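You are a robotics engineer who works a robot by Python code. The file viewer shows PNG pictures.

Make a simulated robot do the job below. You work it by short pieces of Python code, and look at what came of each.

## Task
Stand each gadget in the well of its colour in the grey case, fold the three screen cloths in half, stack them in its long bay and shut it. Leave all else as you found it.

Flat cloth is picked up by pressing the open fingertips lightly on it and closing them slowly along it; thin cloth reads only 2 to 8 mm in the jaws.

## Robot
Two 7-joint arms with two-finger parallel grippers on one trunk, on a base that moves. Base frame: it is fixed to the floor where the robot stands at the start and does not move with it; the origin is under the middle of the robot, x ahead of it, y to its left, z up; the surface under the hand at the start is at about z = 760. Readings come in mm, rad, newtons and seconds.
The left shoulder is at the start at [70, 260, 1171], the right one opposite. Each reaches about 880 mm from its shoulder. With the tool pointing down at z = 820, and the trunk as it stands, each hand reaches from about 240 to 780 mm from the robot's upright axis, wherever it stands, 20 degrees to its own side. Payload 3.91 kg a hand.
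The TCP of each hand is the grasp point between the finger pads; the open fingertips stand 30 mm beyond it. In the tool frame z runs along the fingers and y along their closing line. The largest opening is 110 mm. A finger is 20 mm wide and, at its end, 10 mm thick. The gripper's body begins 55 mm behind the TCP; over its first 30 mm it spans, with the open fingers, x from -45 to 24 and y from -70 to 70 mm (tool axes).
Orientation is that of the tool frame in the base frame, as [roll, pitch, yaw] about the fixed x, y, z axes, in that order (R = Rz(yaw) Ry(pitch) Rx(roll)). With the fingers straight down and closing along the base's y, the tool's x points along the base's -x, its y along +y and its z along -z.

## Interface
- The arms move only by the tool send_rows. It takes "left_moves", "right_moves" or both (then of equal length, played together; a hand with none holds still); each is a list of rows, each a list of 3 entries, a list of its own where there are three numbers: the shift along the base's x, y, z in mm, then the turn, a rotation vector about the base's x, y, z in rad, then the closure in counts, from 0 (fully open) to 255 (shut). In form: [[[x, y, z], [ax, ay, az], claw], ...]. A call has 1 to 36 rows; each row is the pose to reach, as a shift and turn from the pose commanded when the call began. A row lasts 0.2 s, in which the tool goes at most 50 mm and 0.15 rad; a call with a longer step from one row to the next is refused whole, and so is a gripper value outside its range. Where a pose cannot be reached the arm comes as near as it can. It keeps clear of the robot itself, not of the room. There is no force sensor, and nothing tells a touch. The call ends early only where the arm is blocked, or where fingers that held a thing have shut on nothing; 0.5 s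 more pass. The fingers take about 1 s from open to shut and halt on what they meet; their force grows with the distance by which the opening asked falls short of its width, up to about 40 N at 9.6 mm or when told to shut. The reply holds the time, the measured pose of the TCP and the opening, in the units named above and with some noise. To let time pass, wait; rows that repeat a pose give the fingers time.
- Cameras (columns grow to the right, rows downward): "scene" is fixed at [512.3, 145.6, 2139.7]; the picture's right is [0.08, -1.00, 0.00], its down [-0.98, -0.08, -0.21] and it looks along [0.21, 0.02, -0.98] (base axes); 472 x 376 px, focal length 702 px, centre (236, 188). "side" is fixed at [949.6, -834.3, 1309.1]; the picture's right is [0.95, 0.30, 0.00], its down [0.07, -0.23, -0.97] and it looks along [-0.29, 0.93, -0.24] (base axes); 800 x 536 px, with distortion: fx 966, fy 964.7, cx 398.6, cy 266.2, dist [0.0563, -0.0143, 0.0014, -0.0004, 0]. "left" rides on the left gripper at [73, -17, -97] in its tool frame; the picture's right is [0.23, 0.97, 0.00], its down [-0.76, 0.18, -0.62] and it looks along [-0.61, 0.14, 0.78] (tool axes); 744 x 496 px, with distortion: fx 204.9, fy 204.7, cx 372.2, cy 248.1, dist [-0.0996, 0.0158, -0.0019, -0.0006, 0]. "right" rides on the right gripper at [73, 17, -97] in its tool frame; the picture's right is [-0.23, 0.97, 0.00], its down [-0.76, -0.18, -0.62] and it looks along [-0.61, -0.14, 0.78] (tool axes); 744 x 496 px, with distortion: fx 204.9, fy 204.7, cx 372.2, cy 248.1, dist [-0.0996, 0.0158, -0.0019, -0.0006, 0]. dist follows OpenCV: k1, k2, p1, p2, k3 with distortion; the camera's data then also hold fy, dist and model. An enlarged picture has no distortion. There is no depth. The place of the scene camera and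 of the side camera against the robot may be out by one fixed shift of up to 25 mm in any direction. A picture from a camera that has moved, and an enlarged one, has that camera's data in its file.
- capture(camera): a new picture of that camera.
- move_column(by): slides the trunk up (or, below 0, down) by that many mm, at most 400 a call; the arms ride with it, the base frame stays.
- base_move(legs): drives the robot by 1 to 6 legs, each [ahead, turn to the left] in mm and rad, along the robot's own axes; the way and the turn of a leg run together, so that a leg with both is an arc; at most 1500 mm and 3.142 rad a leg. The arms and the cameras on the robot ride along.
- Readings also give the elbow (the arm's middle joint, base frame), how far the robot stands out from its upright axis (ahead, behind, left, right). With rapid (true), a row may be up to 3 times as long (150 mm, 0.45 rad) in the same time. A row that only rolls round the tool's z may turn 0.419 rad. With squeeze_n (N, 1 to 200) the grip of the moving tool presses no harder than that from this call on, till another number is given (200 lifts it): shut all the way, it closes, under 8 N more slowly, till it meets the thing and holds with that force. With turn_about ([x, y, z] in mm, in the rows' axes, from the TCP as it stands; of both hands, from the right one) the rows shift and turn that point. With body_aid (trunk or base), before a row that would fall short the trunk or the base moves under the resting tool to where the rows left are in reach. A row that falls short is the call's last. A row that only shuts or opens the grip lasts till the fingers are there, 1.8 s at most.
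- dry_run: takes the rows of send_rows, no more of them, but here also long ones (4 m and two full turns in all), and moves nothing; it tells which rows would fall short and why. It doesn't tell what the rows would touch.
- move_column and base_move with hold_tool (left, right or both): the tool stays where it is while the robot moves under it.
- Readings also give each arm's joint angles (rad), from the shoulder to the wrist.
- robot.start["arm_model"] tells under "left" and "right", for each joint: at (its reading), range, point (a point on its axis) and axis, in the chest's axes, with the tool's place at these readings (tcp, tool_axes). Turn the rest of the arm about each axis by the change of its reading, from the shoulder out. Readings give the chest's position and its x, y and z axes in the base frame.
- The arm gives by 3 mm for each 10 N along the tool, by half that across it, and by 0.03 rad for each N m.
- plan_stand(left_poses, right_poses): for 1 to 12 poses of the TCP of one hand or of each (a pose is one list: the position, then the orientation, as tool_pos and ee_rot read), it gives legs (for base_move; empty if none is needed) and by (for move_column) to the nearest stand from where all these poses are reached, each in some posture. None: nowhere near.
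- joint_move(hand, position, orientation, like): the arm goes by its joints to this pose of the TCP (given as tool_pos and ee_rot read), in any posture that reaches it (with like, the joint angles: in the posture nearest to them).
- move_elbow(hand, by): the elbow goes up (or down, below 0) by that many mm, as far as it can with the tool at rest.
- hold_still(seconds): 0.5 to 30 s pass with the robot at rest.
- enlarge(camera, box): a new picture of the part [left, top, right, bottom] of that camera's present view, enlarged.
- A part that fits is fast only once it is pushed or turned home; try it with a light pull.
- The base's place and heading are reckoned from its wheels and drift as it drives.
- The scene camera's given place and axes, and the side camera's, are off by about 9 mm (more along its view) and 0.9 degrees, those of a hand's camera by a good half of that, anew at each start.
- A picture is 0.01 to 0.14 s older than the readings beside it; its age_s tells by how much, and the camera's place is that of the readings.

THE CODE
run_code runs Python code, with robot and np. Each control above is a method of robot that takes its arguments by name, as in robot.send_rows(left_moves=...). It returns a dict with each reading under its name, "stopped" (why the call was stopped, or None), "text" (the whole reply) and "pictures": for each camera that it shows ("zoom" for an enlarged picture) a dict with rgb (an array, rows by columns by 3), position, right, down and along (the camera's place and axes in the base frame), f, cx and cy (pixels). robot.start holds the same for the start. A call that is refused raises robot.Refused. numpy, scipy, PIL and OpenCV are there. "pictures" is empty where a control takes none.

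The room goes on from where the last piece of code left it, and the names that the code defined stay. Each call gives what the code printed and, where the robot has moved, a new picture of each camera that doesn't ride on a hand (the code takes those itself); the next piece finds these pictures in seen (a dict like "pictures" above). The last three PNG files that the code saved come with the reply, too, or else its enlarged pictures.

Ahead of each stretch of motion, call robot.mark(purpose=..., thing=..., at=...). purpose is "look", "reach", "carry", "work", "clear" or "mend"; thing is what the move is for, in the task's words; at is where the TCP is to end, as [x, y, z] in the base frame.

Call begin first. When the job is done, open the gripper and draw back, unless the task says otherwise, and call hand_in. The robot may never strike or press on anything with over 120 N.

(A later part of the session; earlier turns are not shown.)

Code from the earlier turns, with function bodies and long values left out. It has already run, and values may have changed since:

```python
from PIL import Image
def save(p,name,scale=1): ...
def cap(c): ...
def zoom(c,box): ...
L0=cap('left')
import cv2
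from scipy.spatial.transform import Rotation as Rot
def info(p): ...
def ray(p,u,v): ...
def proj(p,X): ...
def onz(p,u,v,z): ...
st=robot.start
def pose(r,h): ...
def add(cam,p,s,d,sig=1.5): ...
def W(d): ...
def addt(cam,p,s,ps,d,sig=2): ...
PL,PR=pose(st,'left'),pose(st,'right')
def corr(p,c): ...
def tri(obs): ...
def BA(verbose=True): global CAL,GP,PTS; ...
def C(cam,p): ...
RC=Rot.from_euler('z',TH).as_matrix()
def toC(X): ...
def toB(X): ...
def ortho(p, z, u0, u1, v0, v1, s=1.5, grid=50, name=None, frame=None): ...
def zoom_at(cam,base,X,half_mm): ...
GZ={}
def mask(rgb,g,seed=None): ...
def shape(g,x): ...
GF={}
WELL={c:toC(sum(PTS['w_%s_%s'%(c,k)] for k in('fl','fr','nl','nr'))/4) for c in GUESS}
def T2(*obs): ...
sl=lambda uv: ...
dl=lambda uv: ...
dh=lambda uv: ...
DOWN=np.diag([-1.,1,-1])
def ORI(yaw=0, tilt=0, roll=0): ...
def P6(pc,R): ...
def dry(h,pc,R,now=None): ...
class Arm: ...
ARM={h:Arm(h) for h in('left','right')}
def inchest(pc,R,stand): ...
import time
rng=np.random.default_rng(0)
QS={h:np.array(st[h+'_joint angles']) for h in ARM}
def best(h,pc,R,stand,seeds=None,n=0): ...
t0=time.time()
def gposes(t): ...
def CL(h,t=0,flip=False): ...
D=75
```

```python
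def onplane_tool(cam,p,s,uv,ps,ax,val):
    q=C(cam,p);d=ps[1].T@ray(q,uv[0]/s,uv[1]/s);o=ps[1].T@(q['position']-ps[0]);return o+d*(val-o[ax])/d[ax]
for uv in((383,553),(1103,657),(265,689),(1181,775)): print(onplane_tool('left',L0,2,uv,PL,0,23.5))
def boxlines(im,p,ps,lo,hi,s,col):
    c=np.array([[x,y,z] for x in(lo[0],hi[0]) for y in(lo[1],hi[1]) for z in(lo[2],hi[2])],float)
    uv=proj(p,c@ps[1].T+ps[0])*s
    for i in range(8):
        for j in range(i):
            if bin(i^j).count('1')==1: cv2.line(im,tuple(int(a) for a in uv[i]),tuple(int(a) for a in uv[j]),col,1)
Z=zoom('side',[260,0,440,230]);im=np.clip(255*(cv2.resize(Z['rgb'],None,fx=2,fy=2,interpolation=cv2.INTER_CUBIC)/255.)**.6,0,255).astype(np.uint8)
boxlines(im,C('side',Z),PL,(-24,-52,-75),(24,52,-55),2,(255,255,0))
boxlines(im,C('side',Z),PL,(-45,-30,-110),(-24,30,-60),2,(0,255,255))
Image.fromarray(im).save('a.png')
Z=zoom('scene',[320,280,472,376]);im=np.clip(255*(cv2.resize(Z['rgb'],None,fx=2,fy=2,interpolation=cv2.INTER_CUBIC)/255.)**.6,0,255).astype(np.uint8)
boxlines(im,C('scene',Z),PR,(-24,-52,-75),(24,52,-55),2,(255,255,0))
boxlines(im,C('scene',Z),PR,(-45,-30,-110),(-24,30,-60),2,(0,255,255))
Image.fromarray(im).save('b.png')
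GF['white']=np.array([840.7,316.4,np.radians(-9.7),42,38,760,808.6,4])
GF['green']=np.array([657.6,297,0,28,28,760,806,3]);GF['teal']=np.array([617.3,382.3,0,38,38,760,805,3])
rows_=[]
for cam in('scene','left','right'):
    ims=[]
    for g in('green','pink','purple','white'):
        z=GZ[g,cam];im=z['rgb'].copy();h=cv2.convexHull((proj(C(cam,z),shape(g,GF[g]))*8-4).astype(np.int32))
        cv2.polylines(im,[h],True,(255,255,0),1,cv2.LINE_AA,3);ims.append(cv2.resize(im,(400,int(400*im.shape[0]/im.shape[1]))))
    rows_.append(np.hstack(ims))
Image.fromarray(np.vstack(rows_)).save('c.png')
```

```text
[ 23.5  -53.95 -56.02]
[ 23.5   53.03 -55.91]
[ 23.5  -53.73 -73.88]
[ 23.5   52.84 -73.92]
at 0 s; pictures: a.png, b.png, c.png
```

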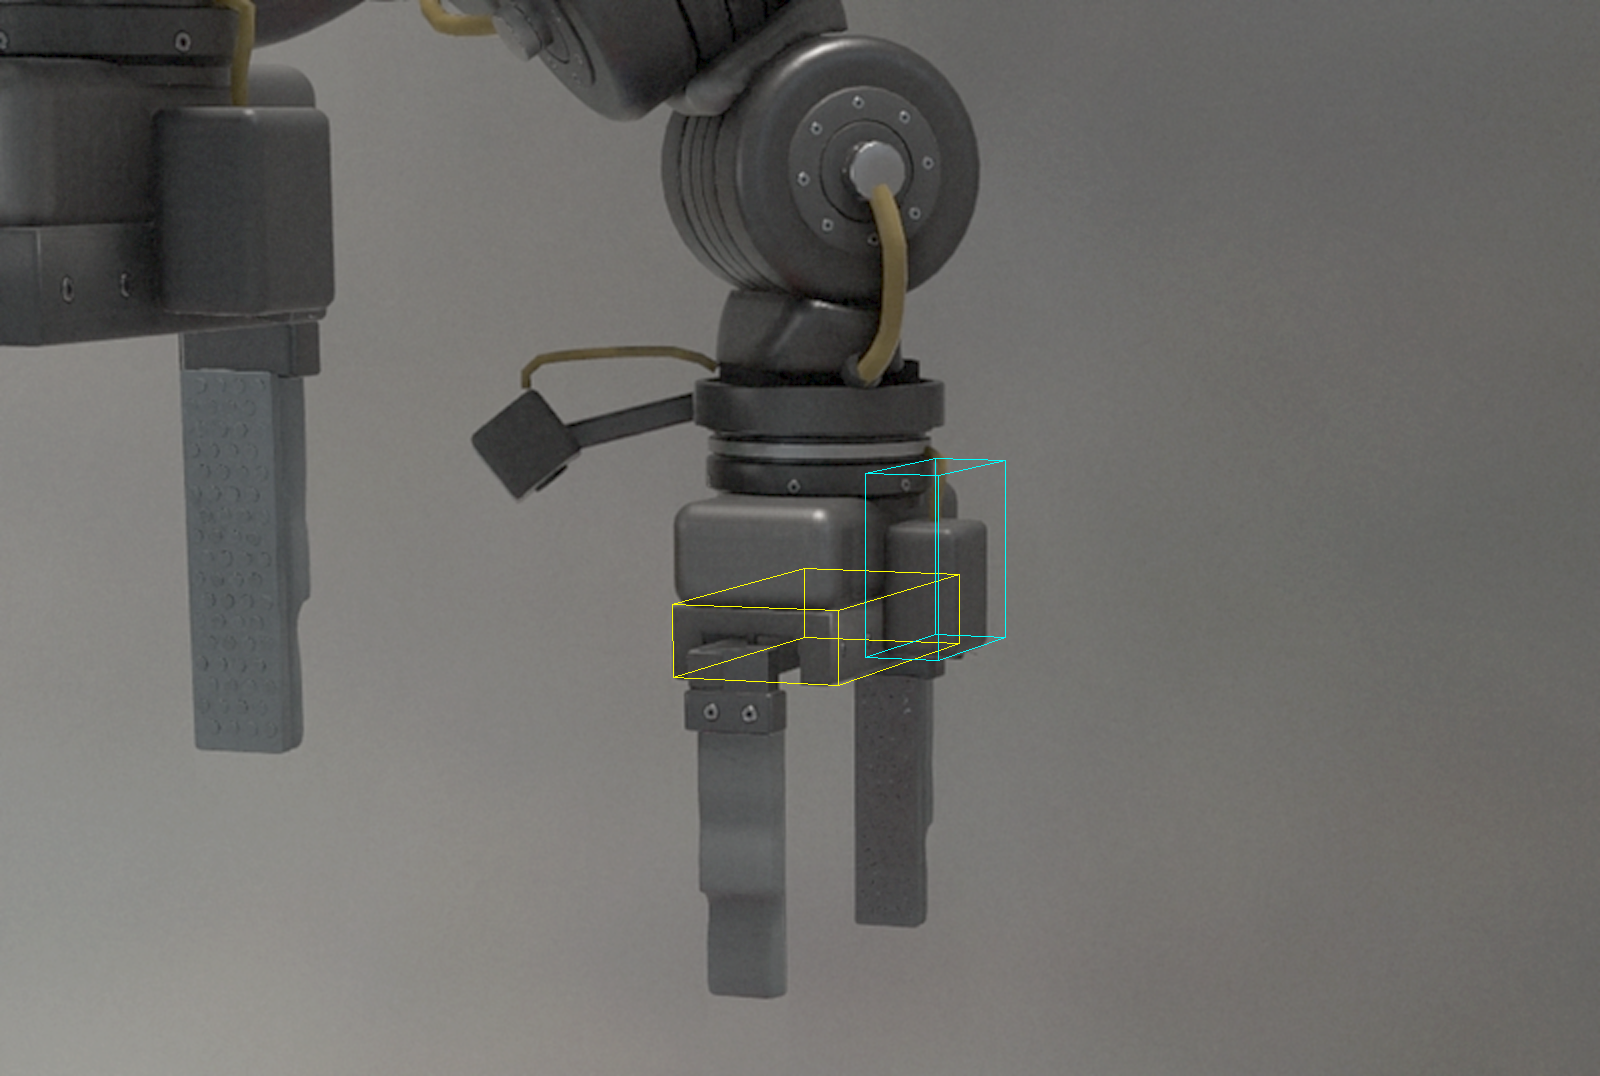

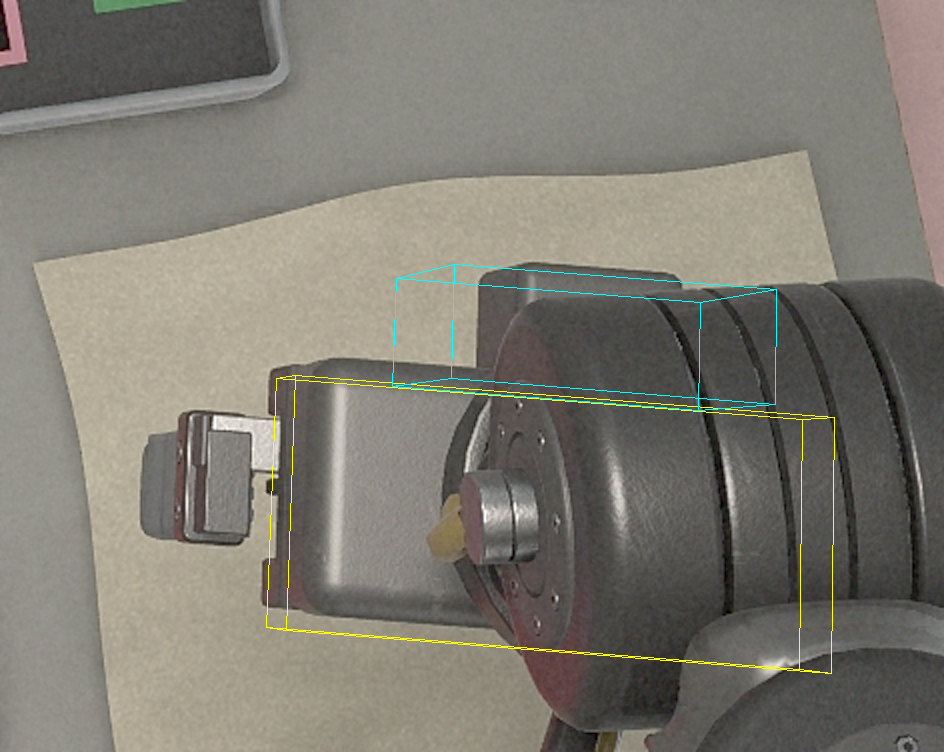

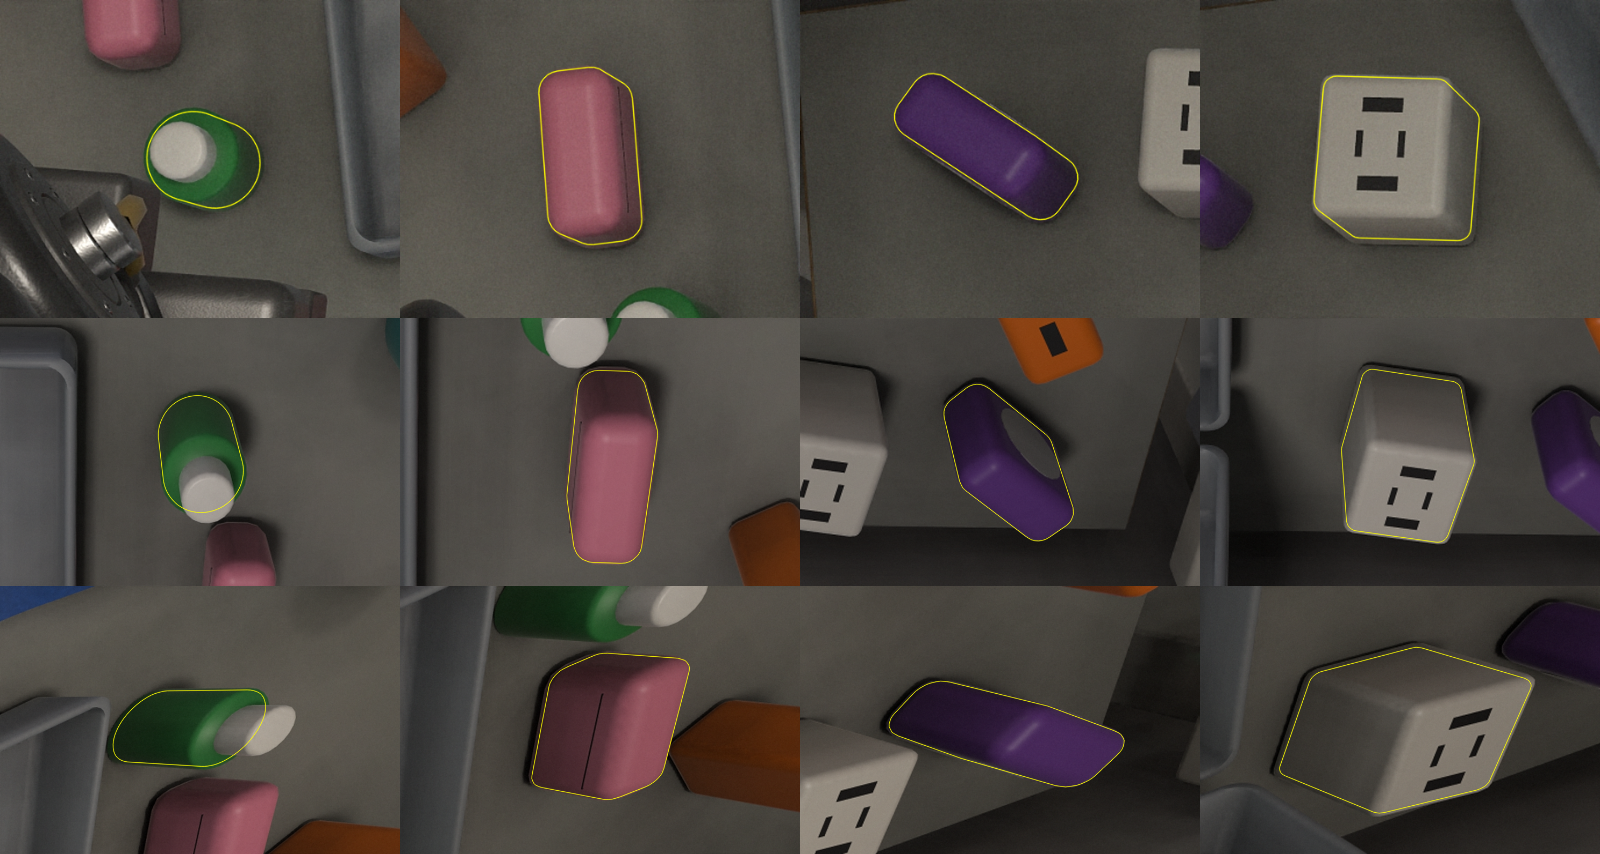

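```python
from scipy.spatial.transform import Slerp
np.set_printoptions(precision=1)
NOW=dict(st)
CMD={h:pose(st,h) for h in ARM}; CLAW={'left':0,'right':0}
def cl(op): return float(np.clip(255*(1-op/110),0,255))
def blend(P,rad):
    # polyline with rounded corners -> dense points and waypoint parameter
    P=[np.array(p,float) for p in P];out=[P[0]];par=[0.]
    for i in range(1,len(P)-1):
        a,b,c=P[i-1],P[i],P[i+1];l1,l2=np.linalg.norm(b-a),np.linalg.norm(c-b)
        r=rad[i-1] if hasattr(rad,'__len__') else rad
        f1=min(r/max(l1,1e-6),.5 if i>1 else .9);f2=min(r/max(l2,1e-6),.5 if i<len(P)-2 else .9)
        for t in np.linspace(0,1,12):
            out.append((1-t)**2*(b+(a-b)*f1)+2*t*(1-t)*b+t*t*(b+(c-b)*f2));par.append((1-t)**2*(i-f1)+2*t*(1-t)*i+t*t*(i+f2))
    out.append(P[-1]);par.append(len(P)-1.)
    return np.array(out),np.array(par)
def plan(W,v=42,w=.125,rad=40,v0=14,v1=10,acc=12,start=None):
    # W: {hand:[(pos_case,R_base,opening or None),...]} ; returns {hand:[(pos_base,R,claw)]}
    N=600;D={}
    for h,wp in W.items():
        s0=start[h] if start else (*CMD[h],CLAW[h])
        P=[s0[0]]+[toB(x[0]) for x in wp];Rs=[s0[1]]+[x[1] for x in wp];cs=[s0[2]]
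        for x in wp: cs.append(cs[-1] if x[2] is None else cl(x[2]))
        pts,par=blend(P,rad);s=np.linspace(0,len(wp),N)
        D[h]=(np.stack([np.interp(s,par,pts[:,k]) for k in range(3)],1),Slerp(np.arange(len(Rs)),Rot.from_matrix(Rs))(s),np.interp(s,np.arange(len(cs)),cs))
    ds=np.max([np.maximum(np.linalg.norm(np.diff(d[0],axis=0),axis=1),(d[1][1:]*d[1][:-1].inv()).magnitude()*v/w) for d in D.values()],0)+1e-6
    L=np.r_[0,np.cumsum(ds)];mid=(L[1:]+L[:-1])/2
    sp=np.minimum(v,np.minimum(np.sqrt(v0**2+2*acc*mid),np.sqrt(v1**2*.3+1.4*acc*(L[-1]-mid))))
    T=np.r_[0,np.cumsum(ds/sp)];n=max(1,int(np.ceil(T[-1])));k=np.interp(np.linspace(0,T[-1],n+1)[1:],T,np.arange(N))
    out={}
    for h,d in D.items():
        Rk=Slerp(np.arange(N),d[1])(np.clip(k,0,N-1)).as_matrix()
        out[h]=[(np.array([np.interp(kk,np.arange(N),d[0][:,j]) for j in range(3)]),Rk[i],float(np.interp(kk,np.arange(N),d[2]))) for i,kk in enumerate(k)]
    return out
def torows(pl):
    return {h+'_moves':[[[float(a) for a in p-CMD[h][0]],[float(a) for a in Rot.from_matrix(R@CMD[h][1].T).as_rotvec()],int(round(c))] for p,R,c in rows] for h,rows in pl.items()}
def report(r,hs):
    for h in hs:
        t,R=pose(r,h);print(h,'at',toC(t),'err',toC(t-CMD[h][0]),np.round(Rot.from_matrix(R@CMD[h][1].T).as_rotvec()*1000).tolist(),'open',r[h+'_opening'],'q',np.round(r[h+'_joint angles'],2).tolist())
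    print('t',r['time_s'],'stopped',r['stopped'],'chest',r['chest position'])
def send(pl,**kw):
    global NOW
    n=len(next(iter(pl.values())))
    for i in range(0,n,36):
        part={h:rows[i:i+36] for h,rows in pl.items()}
        r=robot.send_rows(**torows(part),**kw);NOW=r
        for h,rows in part.items(): CMD[h]=(rows[-1][0],rows[-1][1]);CLAW[h]=rows[-1][2]
        bad=r['stopped'] or any(np.linalg.norm(pose(r,h)[0]-CMD[h][0])>8 for h in pl)
        if bad:
            report(r,pl);print(r['text']);raise RuntimeError('move did not arrive')
    report(r,pl);return r
def grip(ops,**kw): return send({h:[(*CMD[h],cl(o))] for h,o in ops.items()},**kw)
def mark(purpose,thing,pc): robot.mark(purpose=purpose,thing=thing,at=[float(a) for a in toB(pc)])
def dryp(pl,step=1):
    pl={h:r[step-1::step]+([r[-1]] if len(r)%step else []) for h,r in pl.items()}
    return robot.dry_run(**torows(pl))['text']
ZT=759.5;DZ=5.0
# grip spec: yaw at pick, yaw at place, height of lowest fingertip corner at pick, opening
SPEC=dict(pink=(-1.1,0,786.5,22),green=(-20,-60,786.5,28),white=(-9.7,0,791,38),orange=(28.7,0,795,24),purple=(49.1,0,787,20),teal=(-20,-65,786.5,38))
def gpose(uv,yaw,zlow,t):
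    R=ORI(yaw,t);z=zlow+30*np.cos(np.radians(t))+10*np.sin(np.radians(t));a=toC(R[:,2])
    return np.array([uv[0]-22*a[0],uv[1]-22*a[1],z]),R
UP=np.array([0,0,1.])
for g,(y0,y1,zl,wd) in SPEC.items():
  for t in(20,25,30):
    a,Ra=gpose(GF[g][:2],y0,zl,t);b,Rb=gpose(WELL[g][:2],y1,zl+DZ,t)
    print(g,t,[[round(float(best('left',p,R,(0,0,hd,1170))[0]),2) for p,R in((a,Ra),(a+80*UP,Ra),(b+60*UP,Rb),(b,Rb))] for hd in(-12.5,-28)])
r=robot.capture(camera='left');print(r.keys())
```

```text
pink 20 [[0.42, 0.3, 0.1, 0.17], [0.48, 0.26, -10.4, 0.06]]
pink 25 [[0.49, 0.35, 0.08, 0.23], [0.57, 0.32, -23.78, 0.03]]
pink 30 [[0.58, 0.41, 0.06, 0.27], [0.69, 0.41, -35.36, -6.14]]
green 20 [[0.48, 0.35, 0.13, 0.08], [0.56, 0.28, 0.41, 0.46]]
green 25 [[0.58, 0.41, 0.27, 0.22], [0.62, 0.38, 0.47, 0.54]]
green 30 [[0.69, 0.5, 0.36, 0.33], [0.58, 0.49, 0.54, 0.62]]
white 20 [[0.24, 0.33, 0.1, 0.12], [0.51, 0.35, -25.74, -2.72]]
white 25 [[0.45, 0.45, 0.08, 0.1], [0.61, 0.43, -39.15, -13.88]]
white 30 [[0.67, 0.53, 0.06, 0.09], [0.72, 0.53, -50.73, -22.85]]
orange 20 [[0.29, 0.19, -6.3, -19.75], [0.33, 0.16, 0.14, 0.19]]
orange 25 [[0.32, 0.2, 0.14, 0.1], [0.37, 0.19, 0.13, 0.19]]
orange 30 [[0.35, 0.22, 0.31, 0.28], [0.37, 0.21, 0.12, 0.19]]
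purple 20 [[-44.6, -38.13, -43.91, -58.3], [0.22, 0.17, 0.15, 0.27]]
purple 25 [[-31.99, -22.99, -46.09, -56.28], [0.33, 0.16, 0.15, 0.27]]
purple 30 [[-21.07, -8.79, -14.63, -44.85], [0.34, 0.16, 0.14, 0.29]]
teal 20 [[0.53, 0.34, -82.34, -96.52], [0.64, 0.3, 0.37, 0.23]]
teal 25 [[0.65, 0.43, -61.7, -75.08], [0.61, 0.4, 0.51, 0.43]]
teal 30 [[0.71, 0.54, -35.33, -49.39], [0.49, 0.49, 0.6, 0.64]]
dict_keys(['stopped', 'text', 'taken', 'pictures'])
at 0 s; pictures: none, as the robot has not moved
```

```python
def gplan(g,t):
    y0,y1,zl,wd=SPEC[g]
    a,Ra=gpose(GF[g][:2],y0,zl,t);b,Rb=gpose(WELL[g][:2],y1,zl+DZ,t)
    return a,Ra,b,Rb,wd
def seq(g,t):
    a,Ra,b,Rb,wd=gplan(g,t)
    w=[(a+50*UP,Ra,wd+24),(a,Ra,None),(a+70*UP,Ra,None)]
    if a[0]>790: w.append((np.array([720,280,a[2]+80]),Ra,None))
    return w+[(b+60*UP,Rb,None),(b,Rb,None),(b+55*UP,Rb,None)]
def dryw(W):
    return robot.dry_run(**torows({h:[(toB(p),R,0) for p,R,_ in w] for h,w in W.items()}))['text']
for t in(20,24,28):
    print(t,dryw({'left':seq('pink',t)+[(np.array([720,280,900]),ORI(0,t),None)]+seq('white',t)}))
    print(t,dryw({'left':seq('white',t)+seq('pink',t)}))
```

```text
20 every row is in reach
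20 every row is in reach
24 every row is in reach
24 every row is in reach
28 every row is in reach
28 every row is in reach
at 0 s; pictures: scene, side
```

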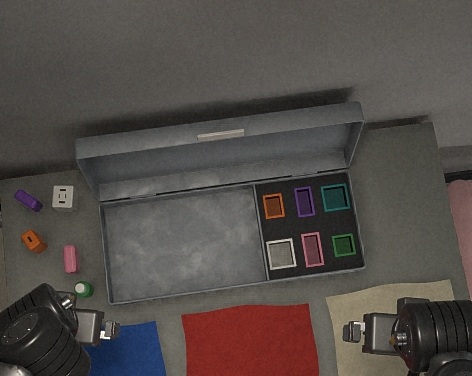

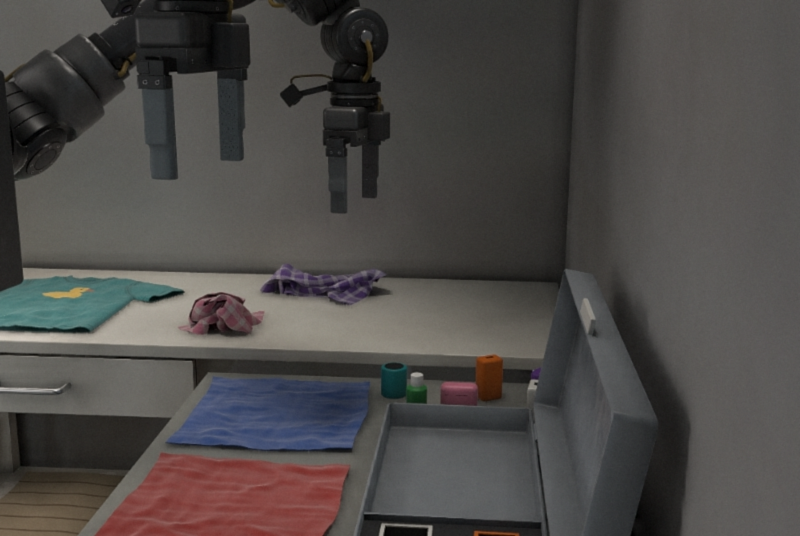

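```python
TILT=24
a,Ra,b,Rb,wd=gplan('pink',TILT)
mark('reach','pink gadget',a)
send(plan({'left':[(a+50*UP,Ra,wd+24)]}))
def overlay(cam,p,items,name,s=1):
    im=cv2.resize(p['rgb'],None,fx=s,fy=s,interpolation=cv2.INTER_CUBIC);im=np.clip(255*(im/255.)**.8,0,255).astype(np.uint8);q=C(cam,p)
    for P in items:
        h=cv2.convexHull((proj(q,P)*s*8-4).astype(np.int32));cv2.polylines(im,[h],True,(255,255,0),1,cv2.LINE_AA,3)
    Image.fromarray(im).save(name)
L1=cap('left');Z1=zoom('left',[270,130,530,330])
overlay('left',Z1,[shape(g,GF[g]) for g in GF],'a.png',2);save(L1,'b.png',1.5)
```

```text
left at [710.1 316.3 867.5] err [ 0.2  0.4 -0.5] [-0.0, 2.0, -1.0] open 45.0 q [1.76, 0.89, -2.14, 1.51, -0.87, -0.16, 2.38]
t 2.8 stopped None chest [0.2, 0.3, 1170.9]
at 3 s; pictures: scene, side, a.png, b.png
```

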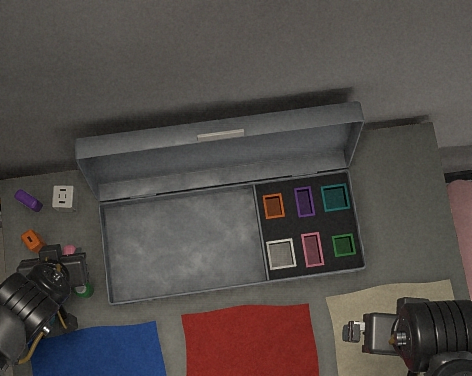

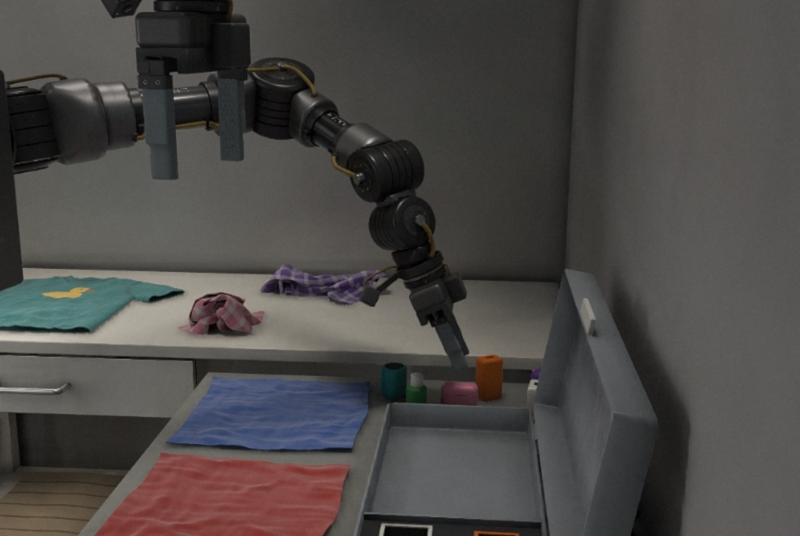

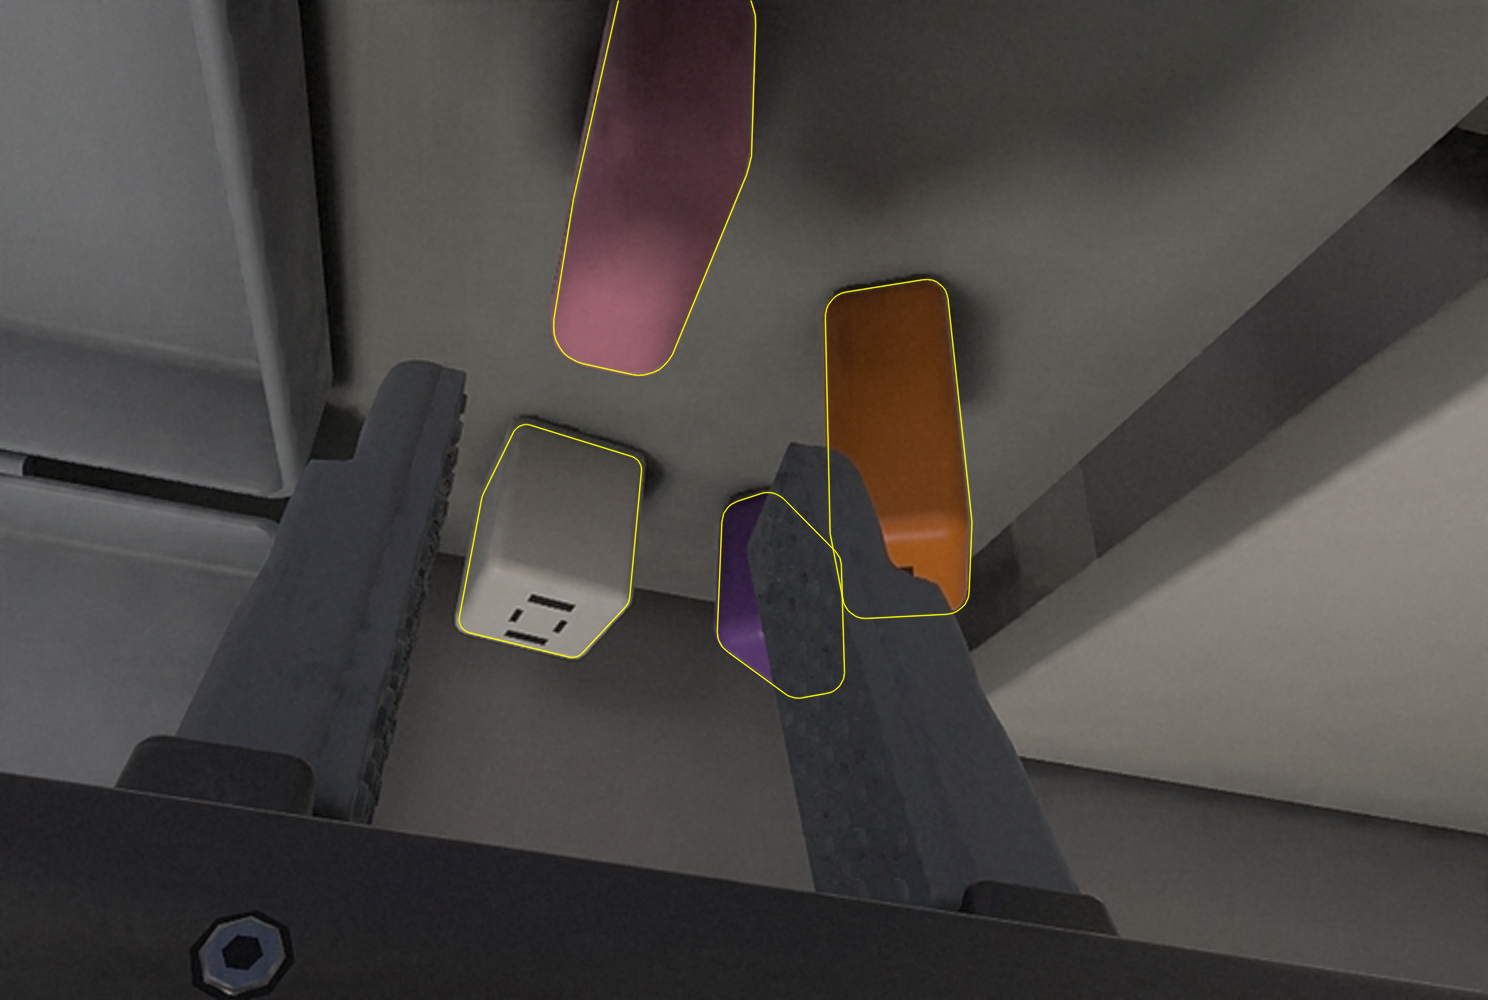

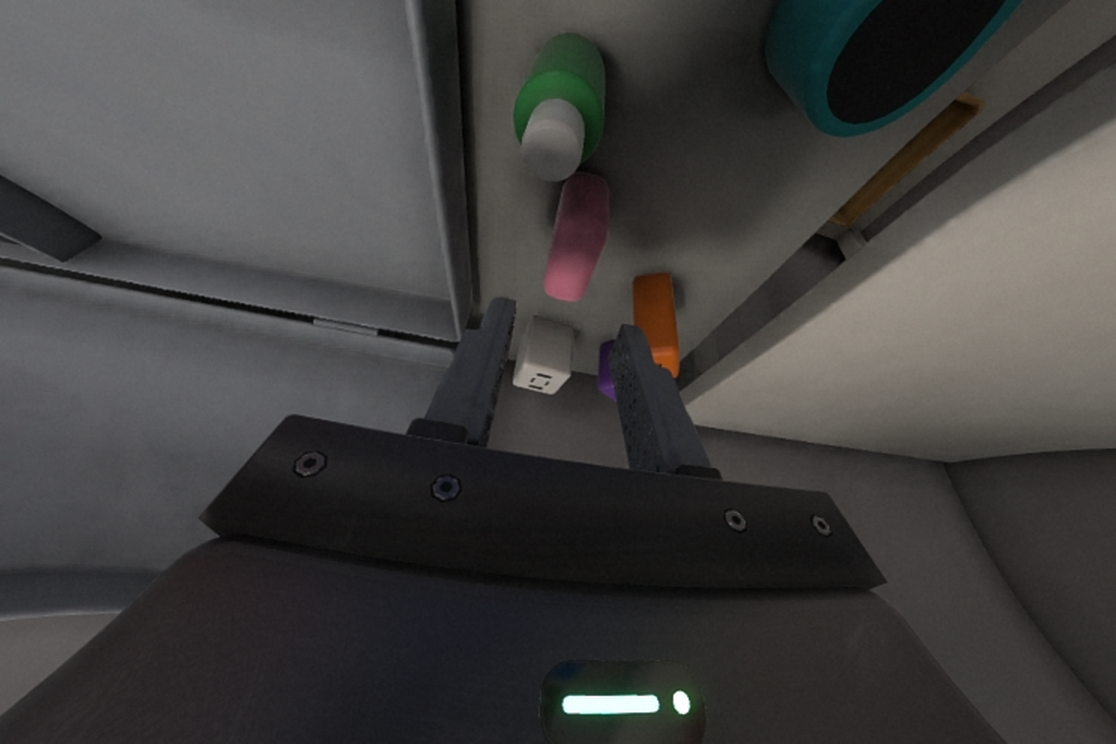

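```python
def rim(c):
    P=np.array([toC(PTS['w_%s_%s'%(c,k)]) for k in('fl','fr','nl','nr')]);m=P.mean(0);return toB(m+(P-m)-4.2*np.sign(P-m)*[1,1,0])
def held(g):
    P=shape(g,GF[g]);t,R=pose(NOW,'left');return ((P-GRIPPOSE[0])@GRIPPOSE[1])@R.T+t
send(plan({'left':[(a,Ra,None)]},v=25,v1=5))
grip({'left':0},squeeze_n=15)
GRIPPOSE=pose(NOW,'left')
assert 17<NOW['left_opening']<25
mark('carry','pink gadget',b)
send(plan({'left':[(a+75*UP,Ra,None),(b+70*UP,Rb,None),(b+32*UP,Rb,None)]},rad=[35,30]))
L2=cap('left');Z2=zoom('left',[270,100,530,300])
overlay('left',Z2,[held('pink')]+[rim(c) for c in WELL],'a.png',2)
```

```text
left at [710.1 315.4 818. ] err [ 0.2 -0.5  0. ] [-0.0, 2.0, -1.0] open 45.0 q [1.64, 0.87, -2.13, 1.46, -0.78, -0.2, 2.35]
t 4.0 stopped None chest [0.2, 0.2, 1170.9]
left at [710.  315.9 817.9] err [ 0.1  0.  -0.1] [-2.0, 2.0, -1.0] open 23.2 q [1.64, 0.87, -2.13, 1.45, -0.78, -0.2, 2.35]
t 6.4 stopped None chest [0.1, 0.2, 1170.9]
left at [ 662.7 -150.7  854.4] err [ 0.1 -0.1 -0.6] [-5.0, -1.0, -1.0] open 23.2 q [1.54, -0.2, -1.86, 0.79, -1.2, -0.22, 2.8]
t 10.3 stopped None chest [0.3, -0.1, 1170.2]
at 10 s; pictures: scene, side, a.png
```

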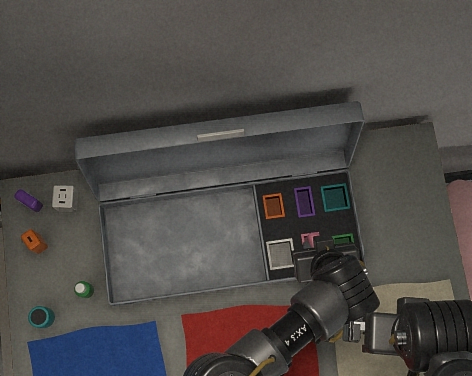

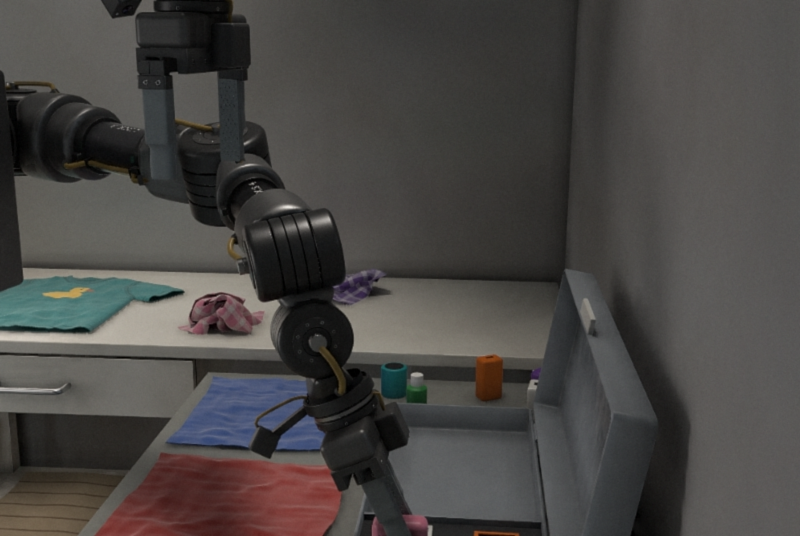

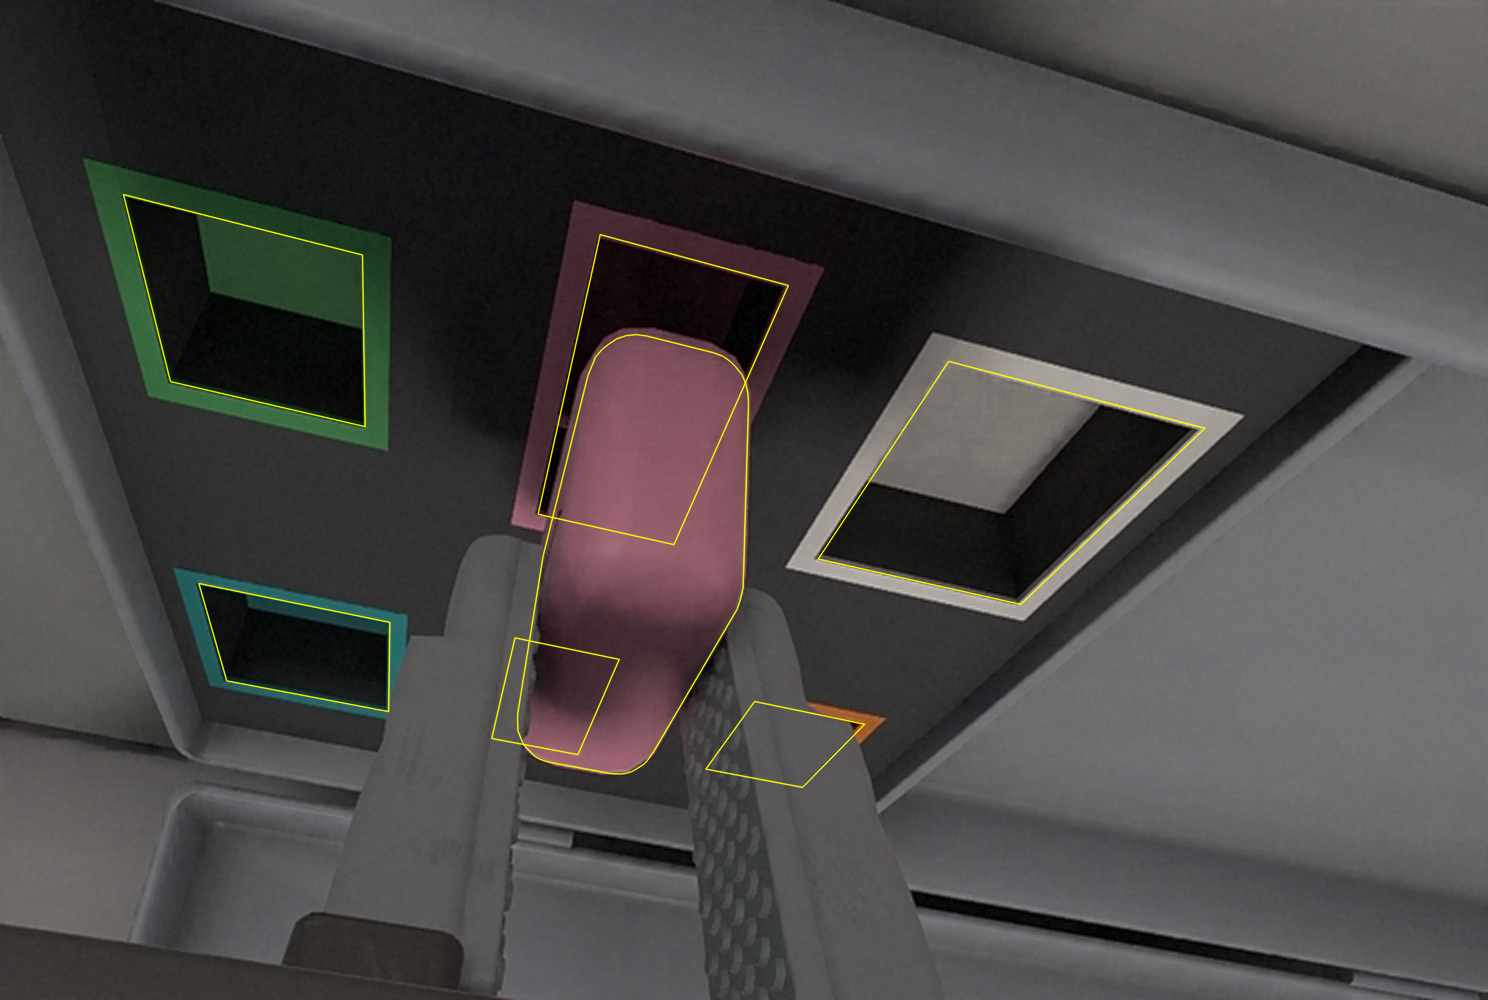

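```python
q=C('left',Z2)
for c,k,uv in(('green',1,(211,292)),('white',0,(1004,513))):
    top=rim(c)[k];zs=np.arange(755,775,.1);e=[np.linalg.norm(proj(q,[top[0],top[1],z])-np.array(uv)/2) for z in zs];print(c,zs[np.argmin(e)],min(e))
b=b+[0.4,0,-0.3]
send(plan({'left':[(b,Rb,None)]},v=12,v0=8,v1=4))
Z3=zoom('left',[270,100,530,300]);overlay('left',Z3,[held('pink')],'a.png',1.5)
```

```text
green 763.700000000002 0.5347136390729836
white 762.9000000000018 1.9349827171549023
left at [ 662.8 -150.7  822.9] err [-0.2 -0.1  0.2] [-4.0, 3.0, 2.0] open 23.2 q [1.46, -0.22, -1.82, 0.7, -1.17, -0.28, 2.72]
t 11.7 stopped None chest [0.2, -0.1, 1171.7]
at 12 s; pictures: scene, side, a.png
```

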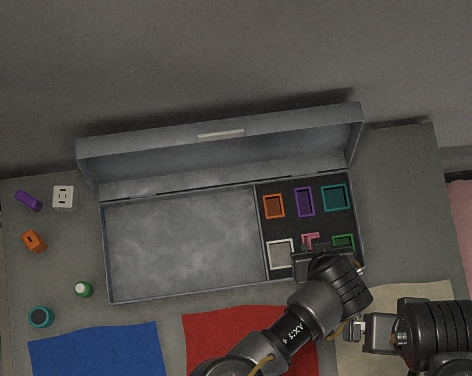

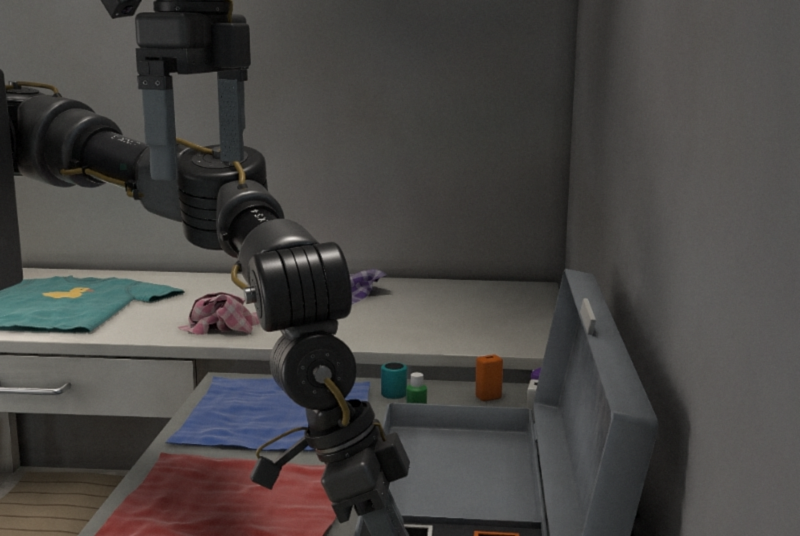

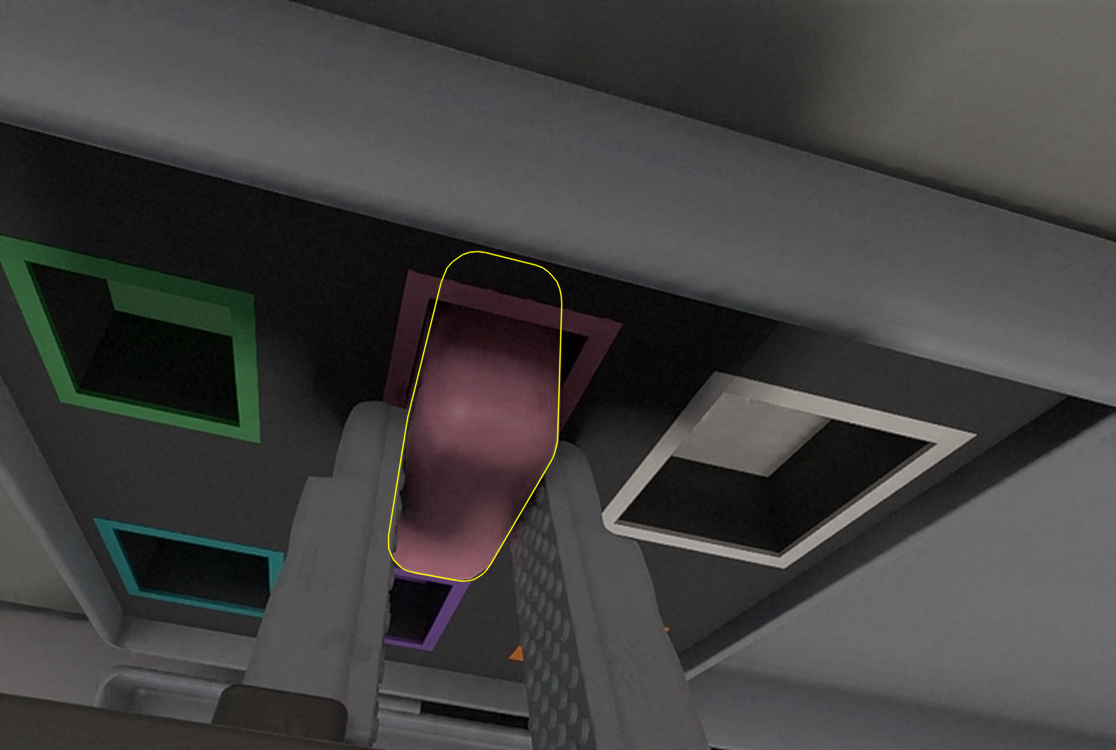

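```python
DZ=4.0
mark('clear','pink gadget',b+55*UP)
grip({'left':36})
b0,Rb0=b,Rb
a,Ra,b,Rb,wd=gplan('white',TILT)
mark('reach','white gadget',a)
send(plan({'left':[(b0+65*UP,Rb0,None),(np.array([715,320,885]),Ra,wd+20),(a+40*UP,Ra,None)]},rad=[30,70]))
Z1=zoom('left',[270,110,530,310])
overlay('left',Z1,[shape(g,GF[g]) for g in('white','purple','orange')],'a.png',2);save(cap('left'),'b.png',1.5)
```

```text
left at [ 663.2 -150.7  822.7] err [ 0.2 -0.1  0. ] [-4.0, 3.0, 2.0] open 35.3 q [1.46, -0.22, -1.82, 0.7, -1.17, -0.28, 2.72]
t 12.2 stopped None chest [0.2, 0.0, 1171.7]
left at [831.8 317.8 862.6] err [-0.  -0.1  0.1] [-1.0, -0.0, 3.0] open 57.2 q [1.52, 0.56, -1.84, 0.56, -0.94, 0.18, 1.74]
t 16.3 stopped None chest [0.3, 0.2, 1170.4]
at 16 s; pictures: scene, side, a.png, b.png
```

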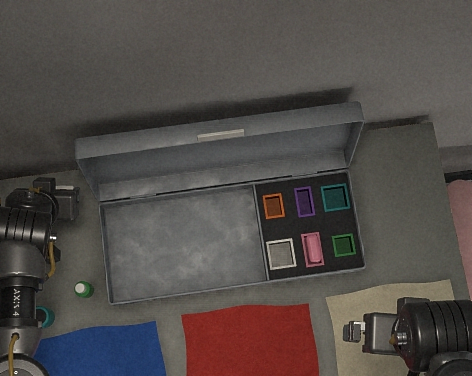

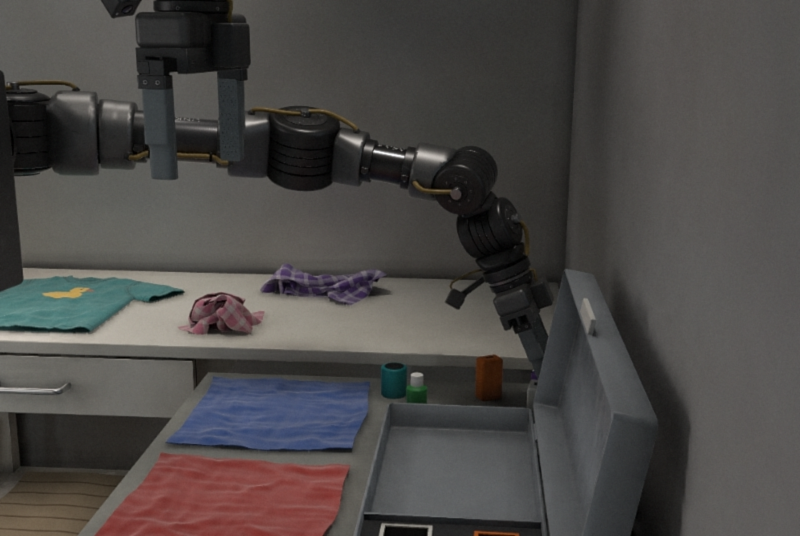

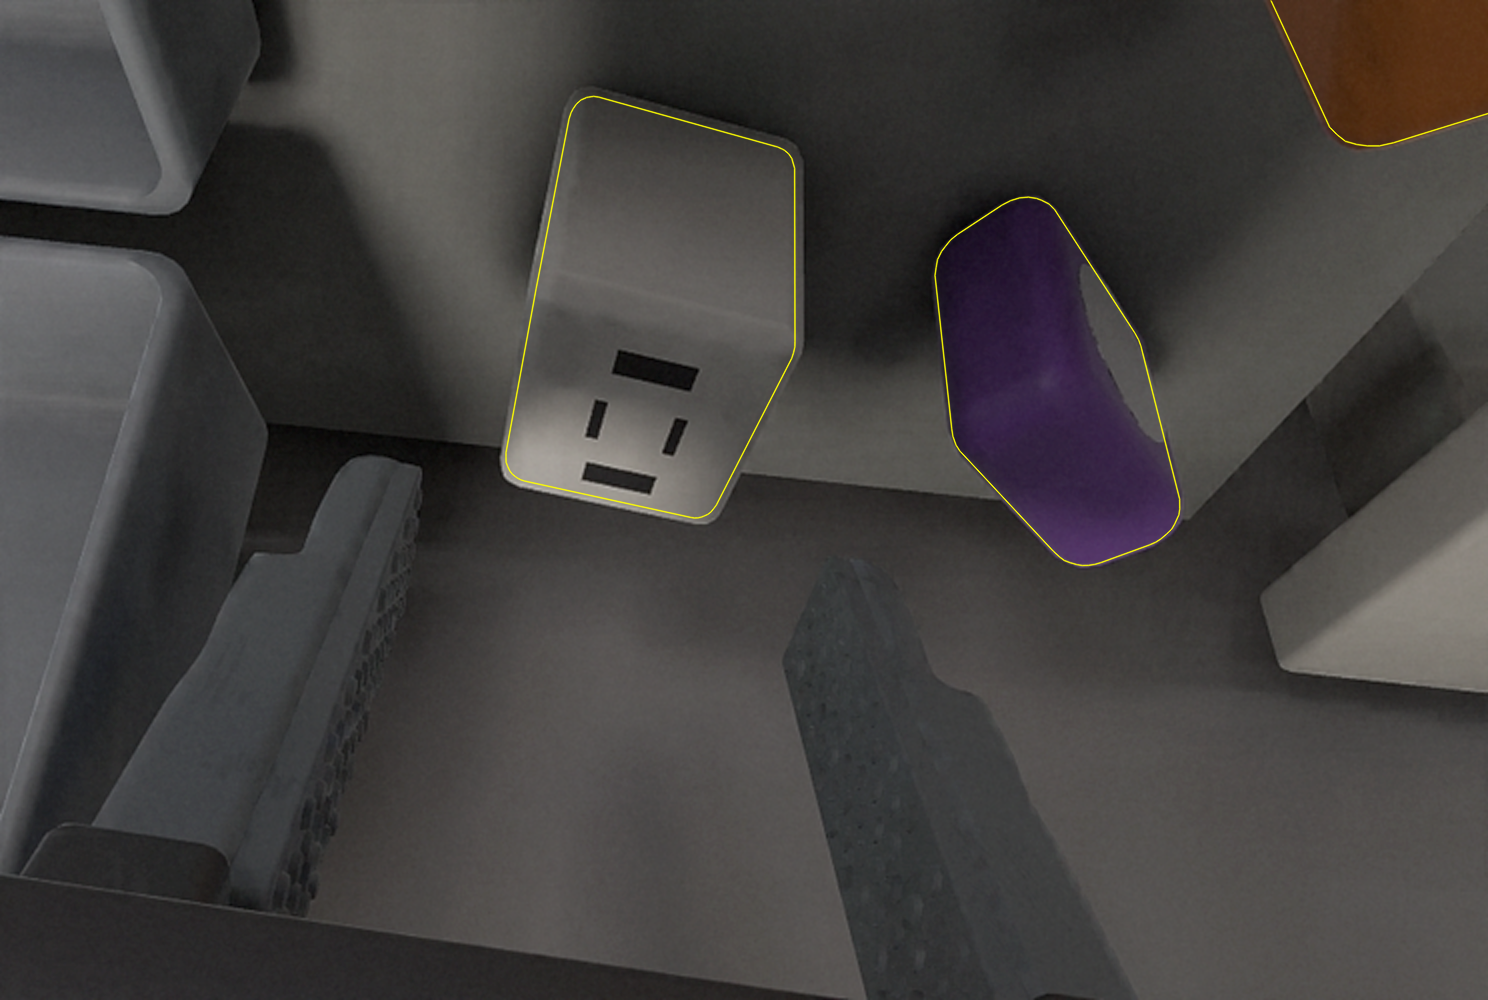

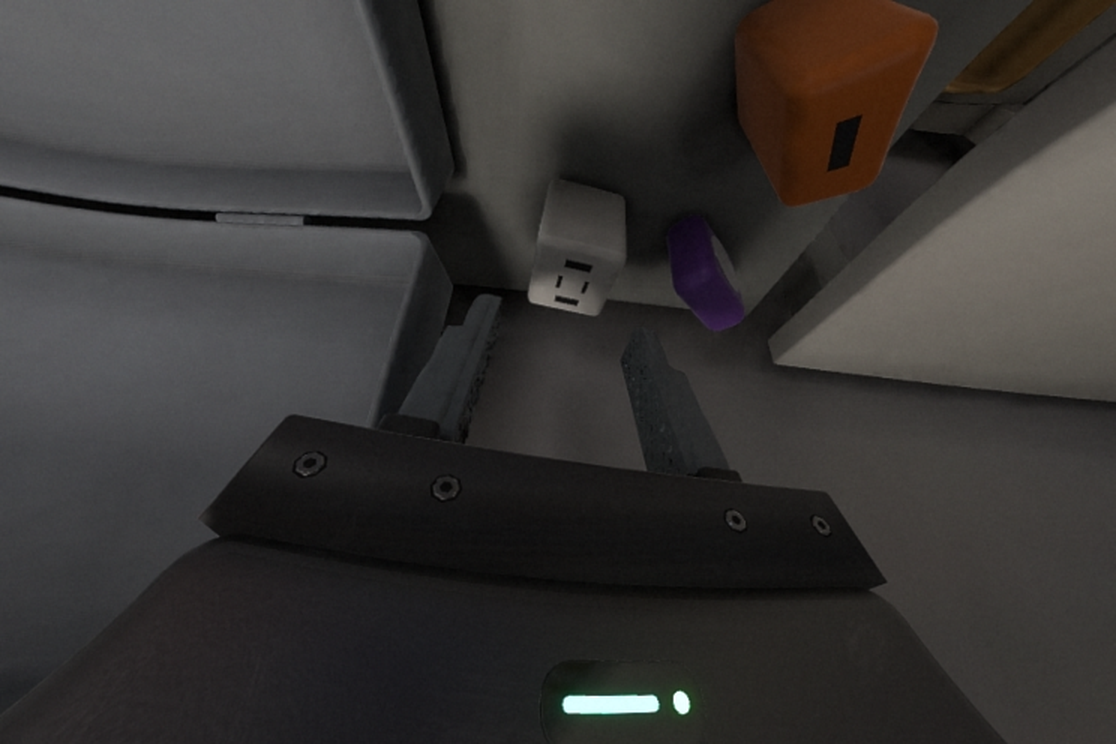

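```python
GF['white'][3:5]=[44,40];a=a+1.5*UP;b=b+1.5*UP+[0.3,0,0]
send(plan({'left':[(a,Ra,None)]},v=25,v1=5))
grip({'left':0},squeeze_n=15)
GRIPPOSE=pose(NOW,'left')
assert 35<NOW['left_opening']<43
mark('carry','white gadget',b)
send(plan({'left':[(a+65*UP,Ra,None),(np.array([715,310,895]),Ra,None),(b+62*UP,Rb,None),(b+31*UP,Rb,None)]},rad=[30,60,28]))
Z2=zoom('left',[270,100,530,300])
overlay('left',Z2,[held('white')]+[rim(c) for c in WELL],'a.png',2)
```

```text
left at [831.3 317.9 823.6] err [-0.6 -0.  -0.4] [-1.0, -0.0, 3.0] open 57.2 q [1.44, 0.52, -1.85, 0.46, -0.88, 0.21, 1.72]
t 17.6 stopped None chest [0.1, 0.5, 1170.4]
left at [831.8 318.2 824.2] err [-0.   0.3  0.2] [-1.0, -0.0, 3.0] open 39.4 q [1.44, 0.51, -1.85, 0.45, -0.88, 0.22, 1.71]
t 19.9 stopped None chest [0.1, 0.4, 1170.4]
left at [663.4 -89.2 859.9] err [ 0.5 -0.4  0.9] [1.0, 4.0, 2.0] open 39.4 q [1.52, 0.01, -1.72, 1.08, -1.3, -0.37, 2.84]
t 24.7 stopped None chest [0.3, -0.0, 1168.6]
at 25 s; pictures: scene, side, a.png
```

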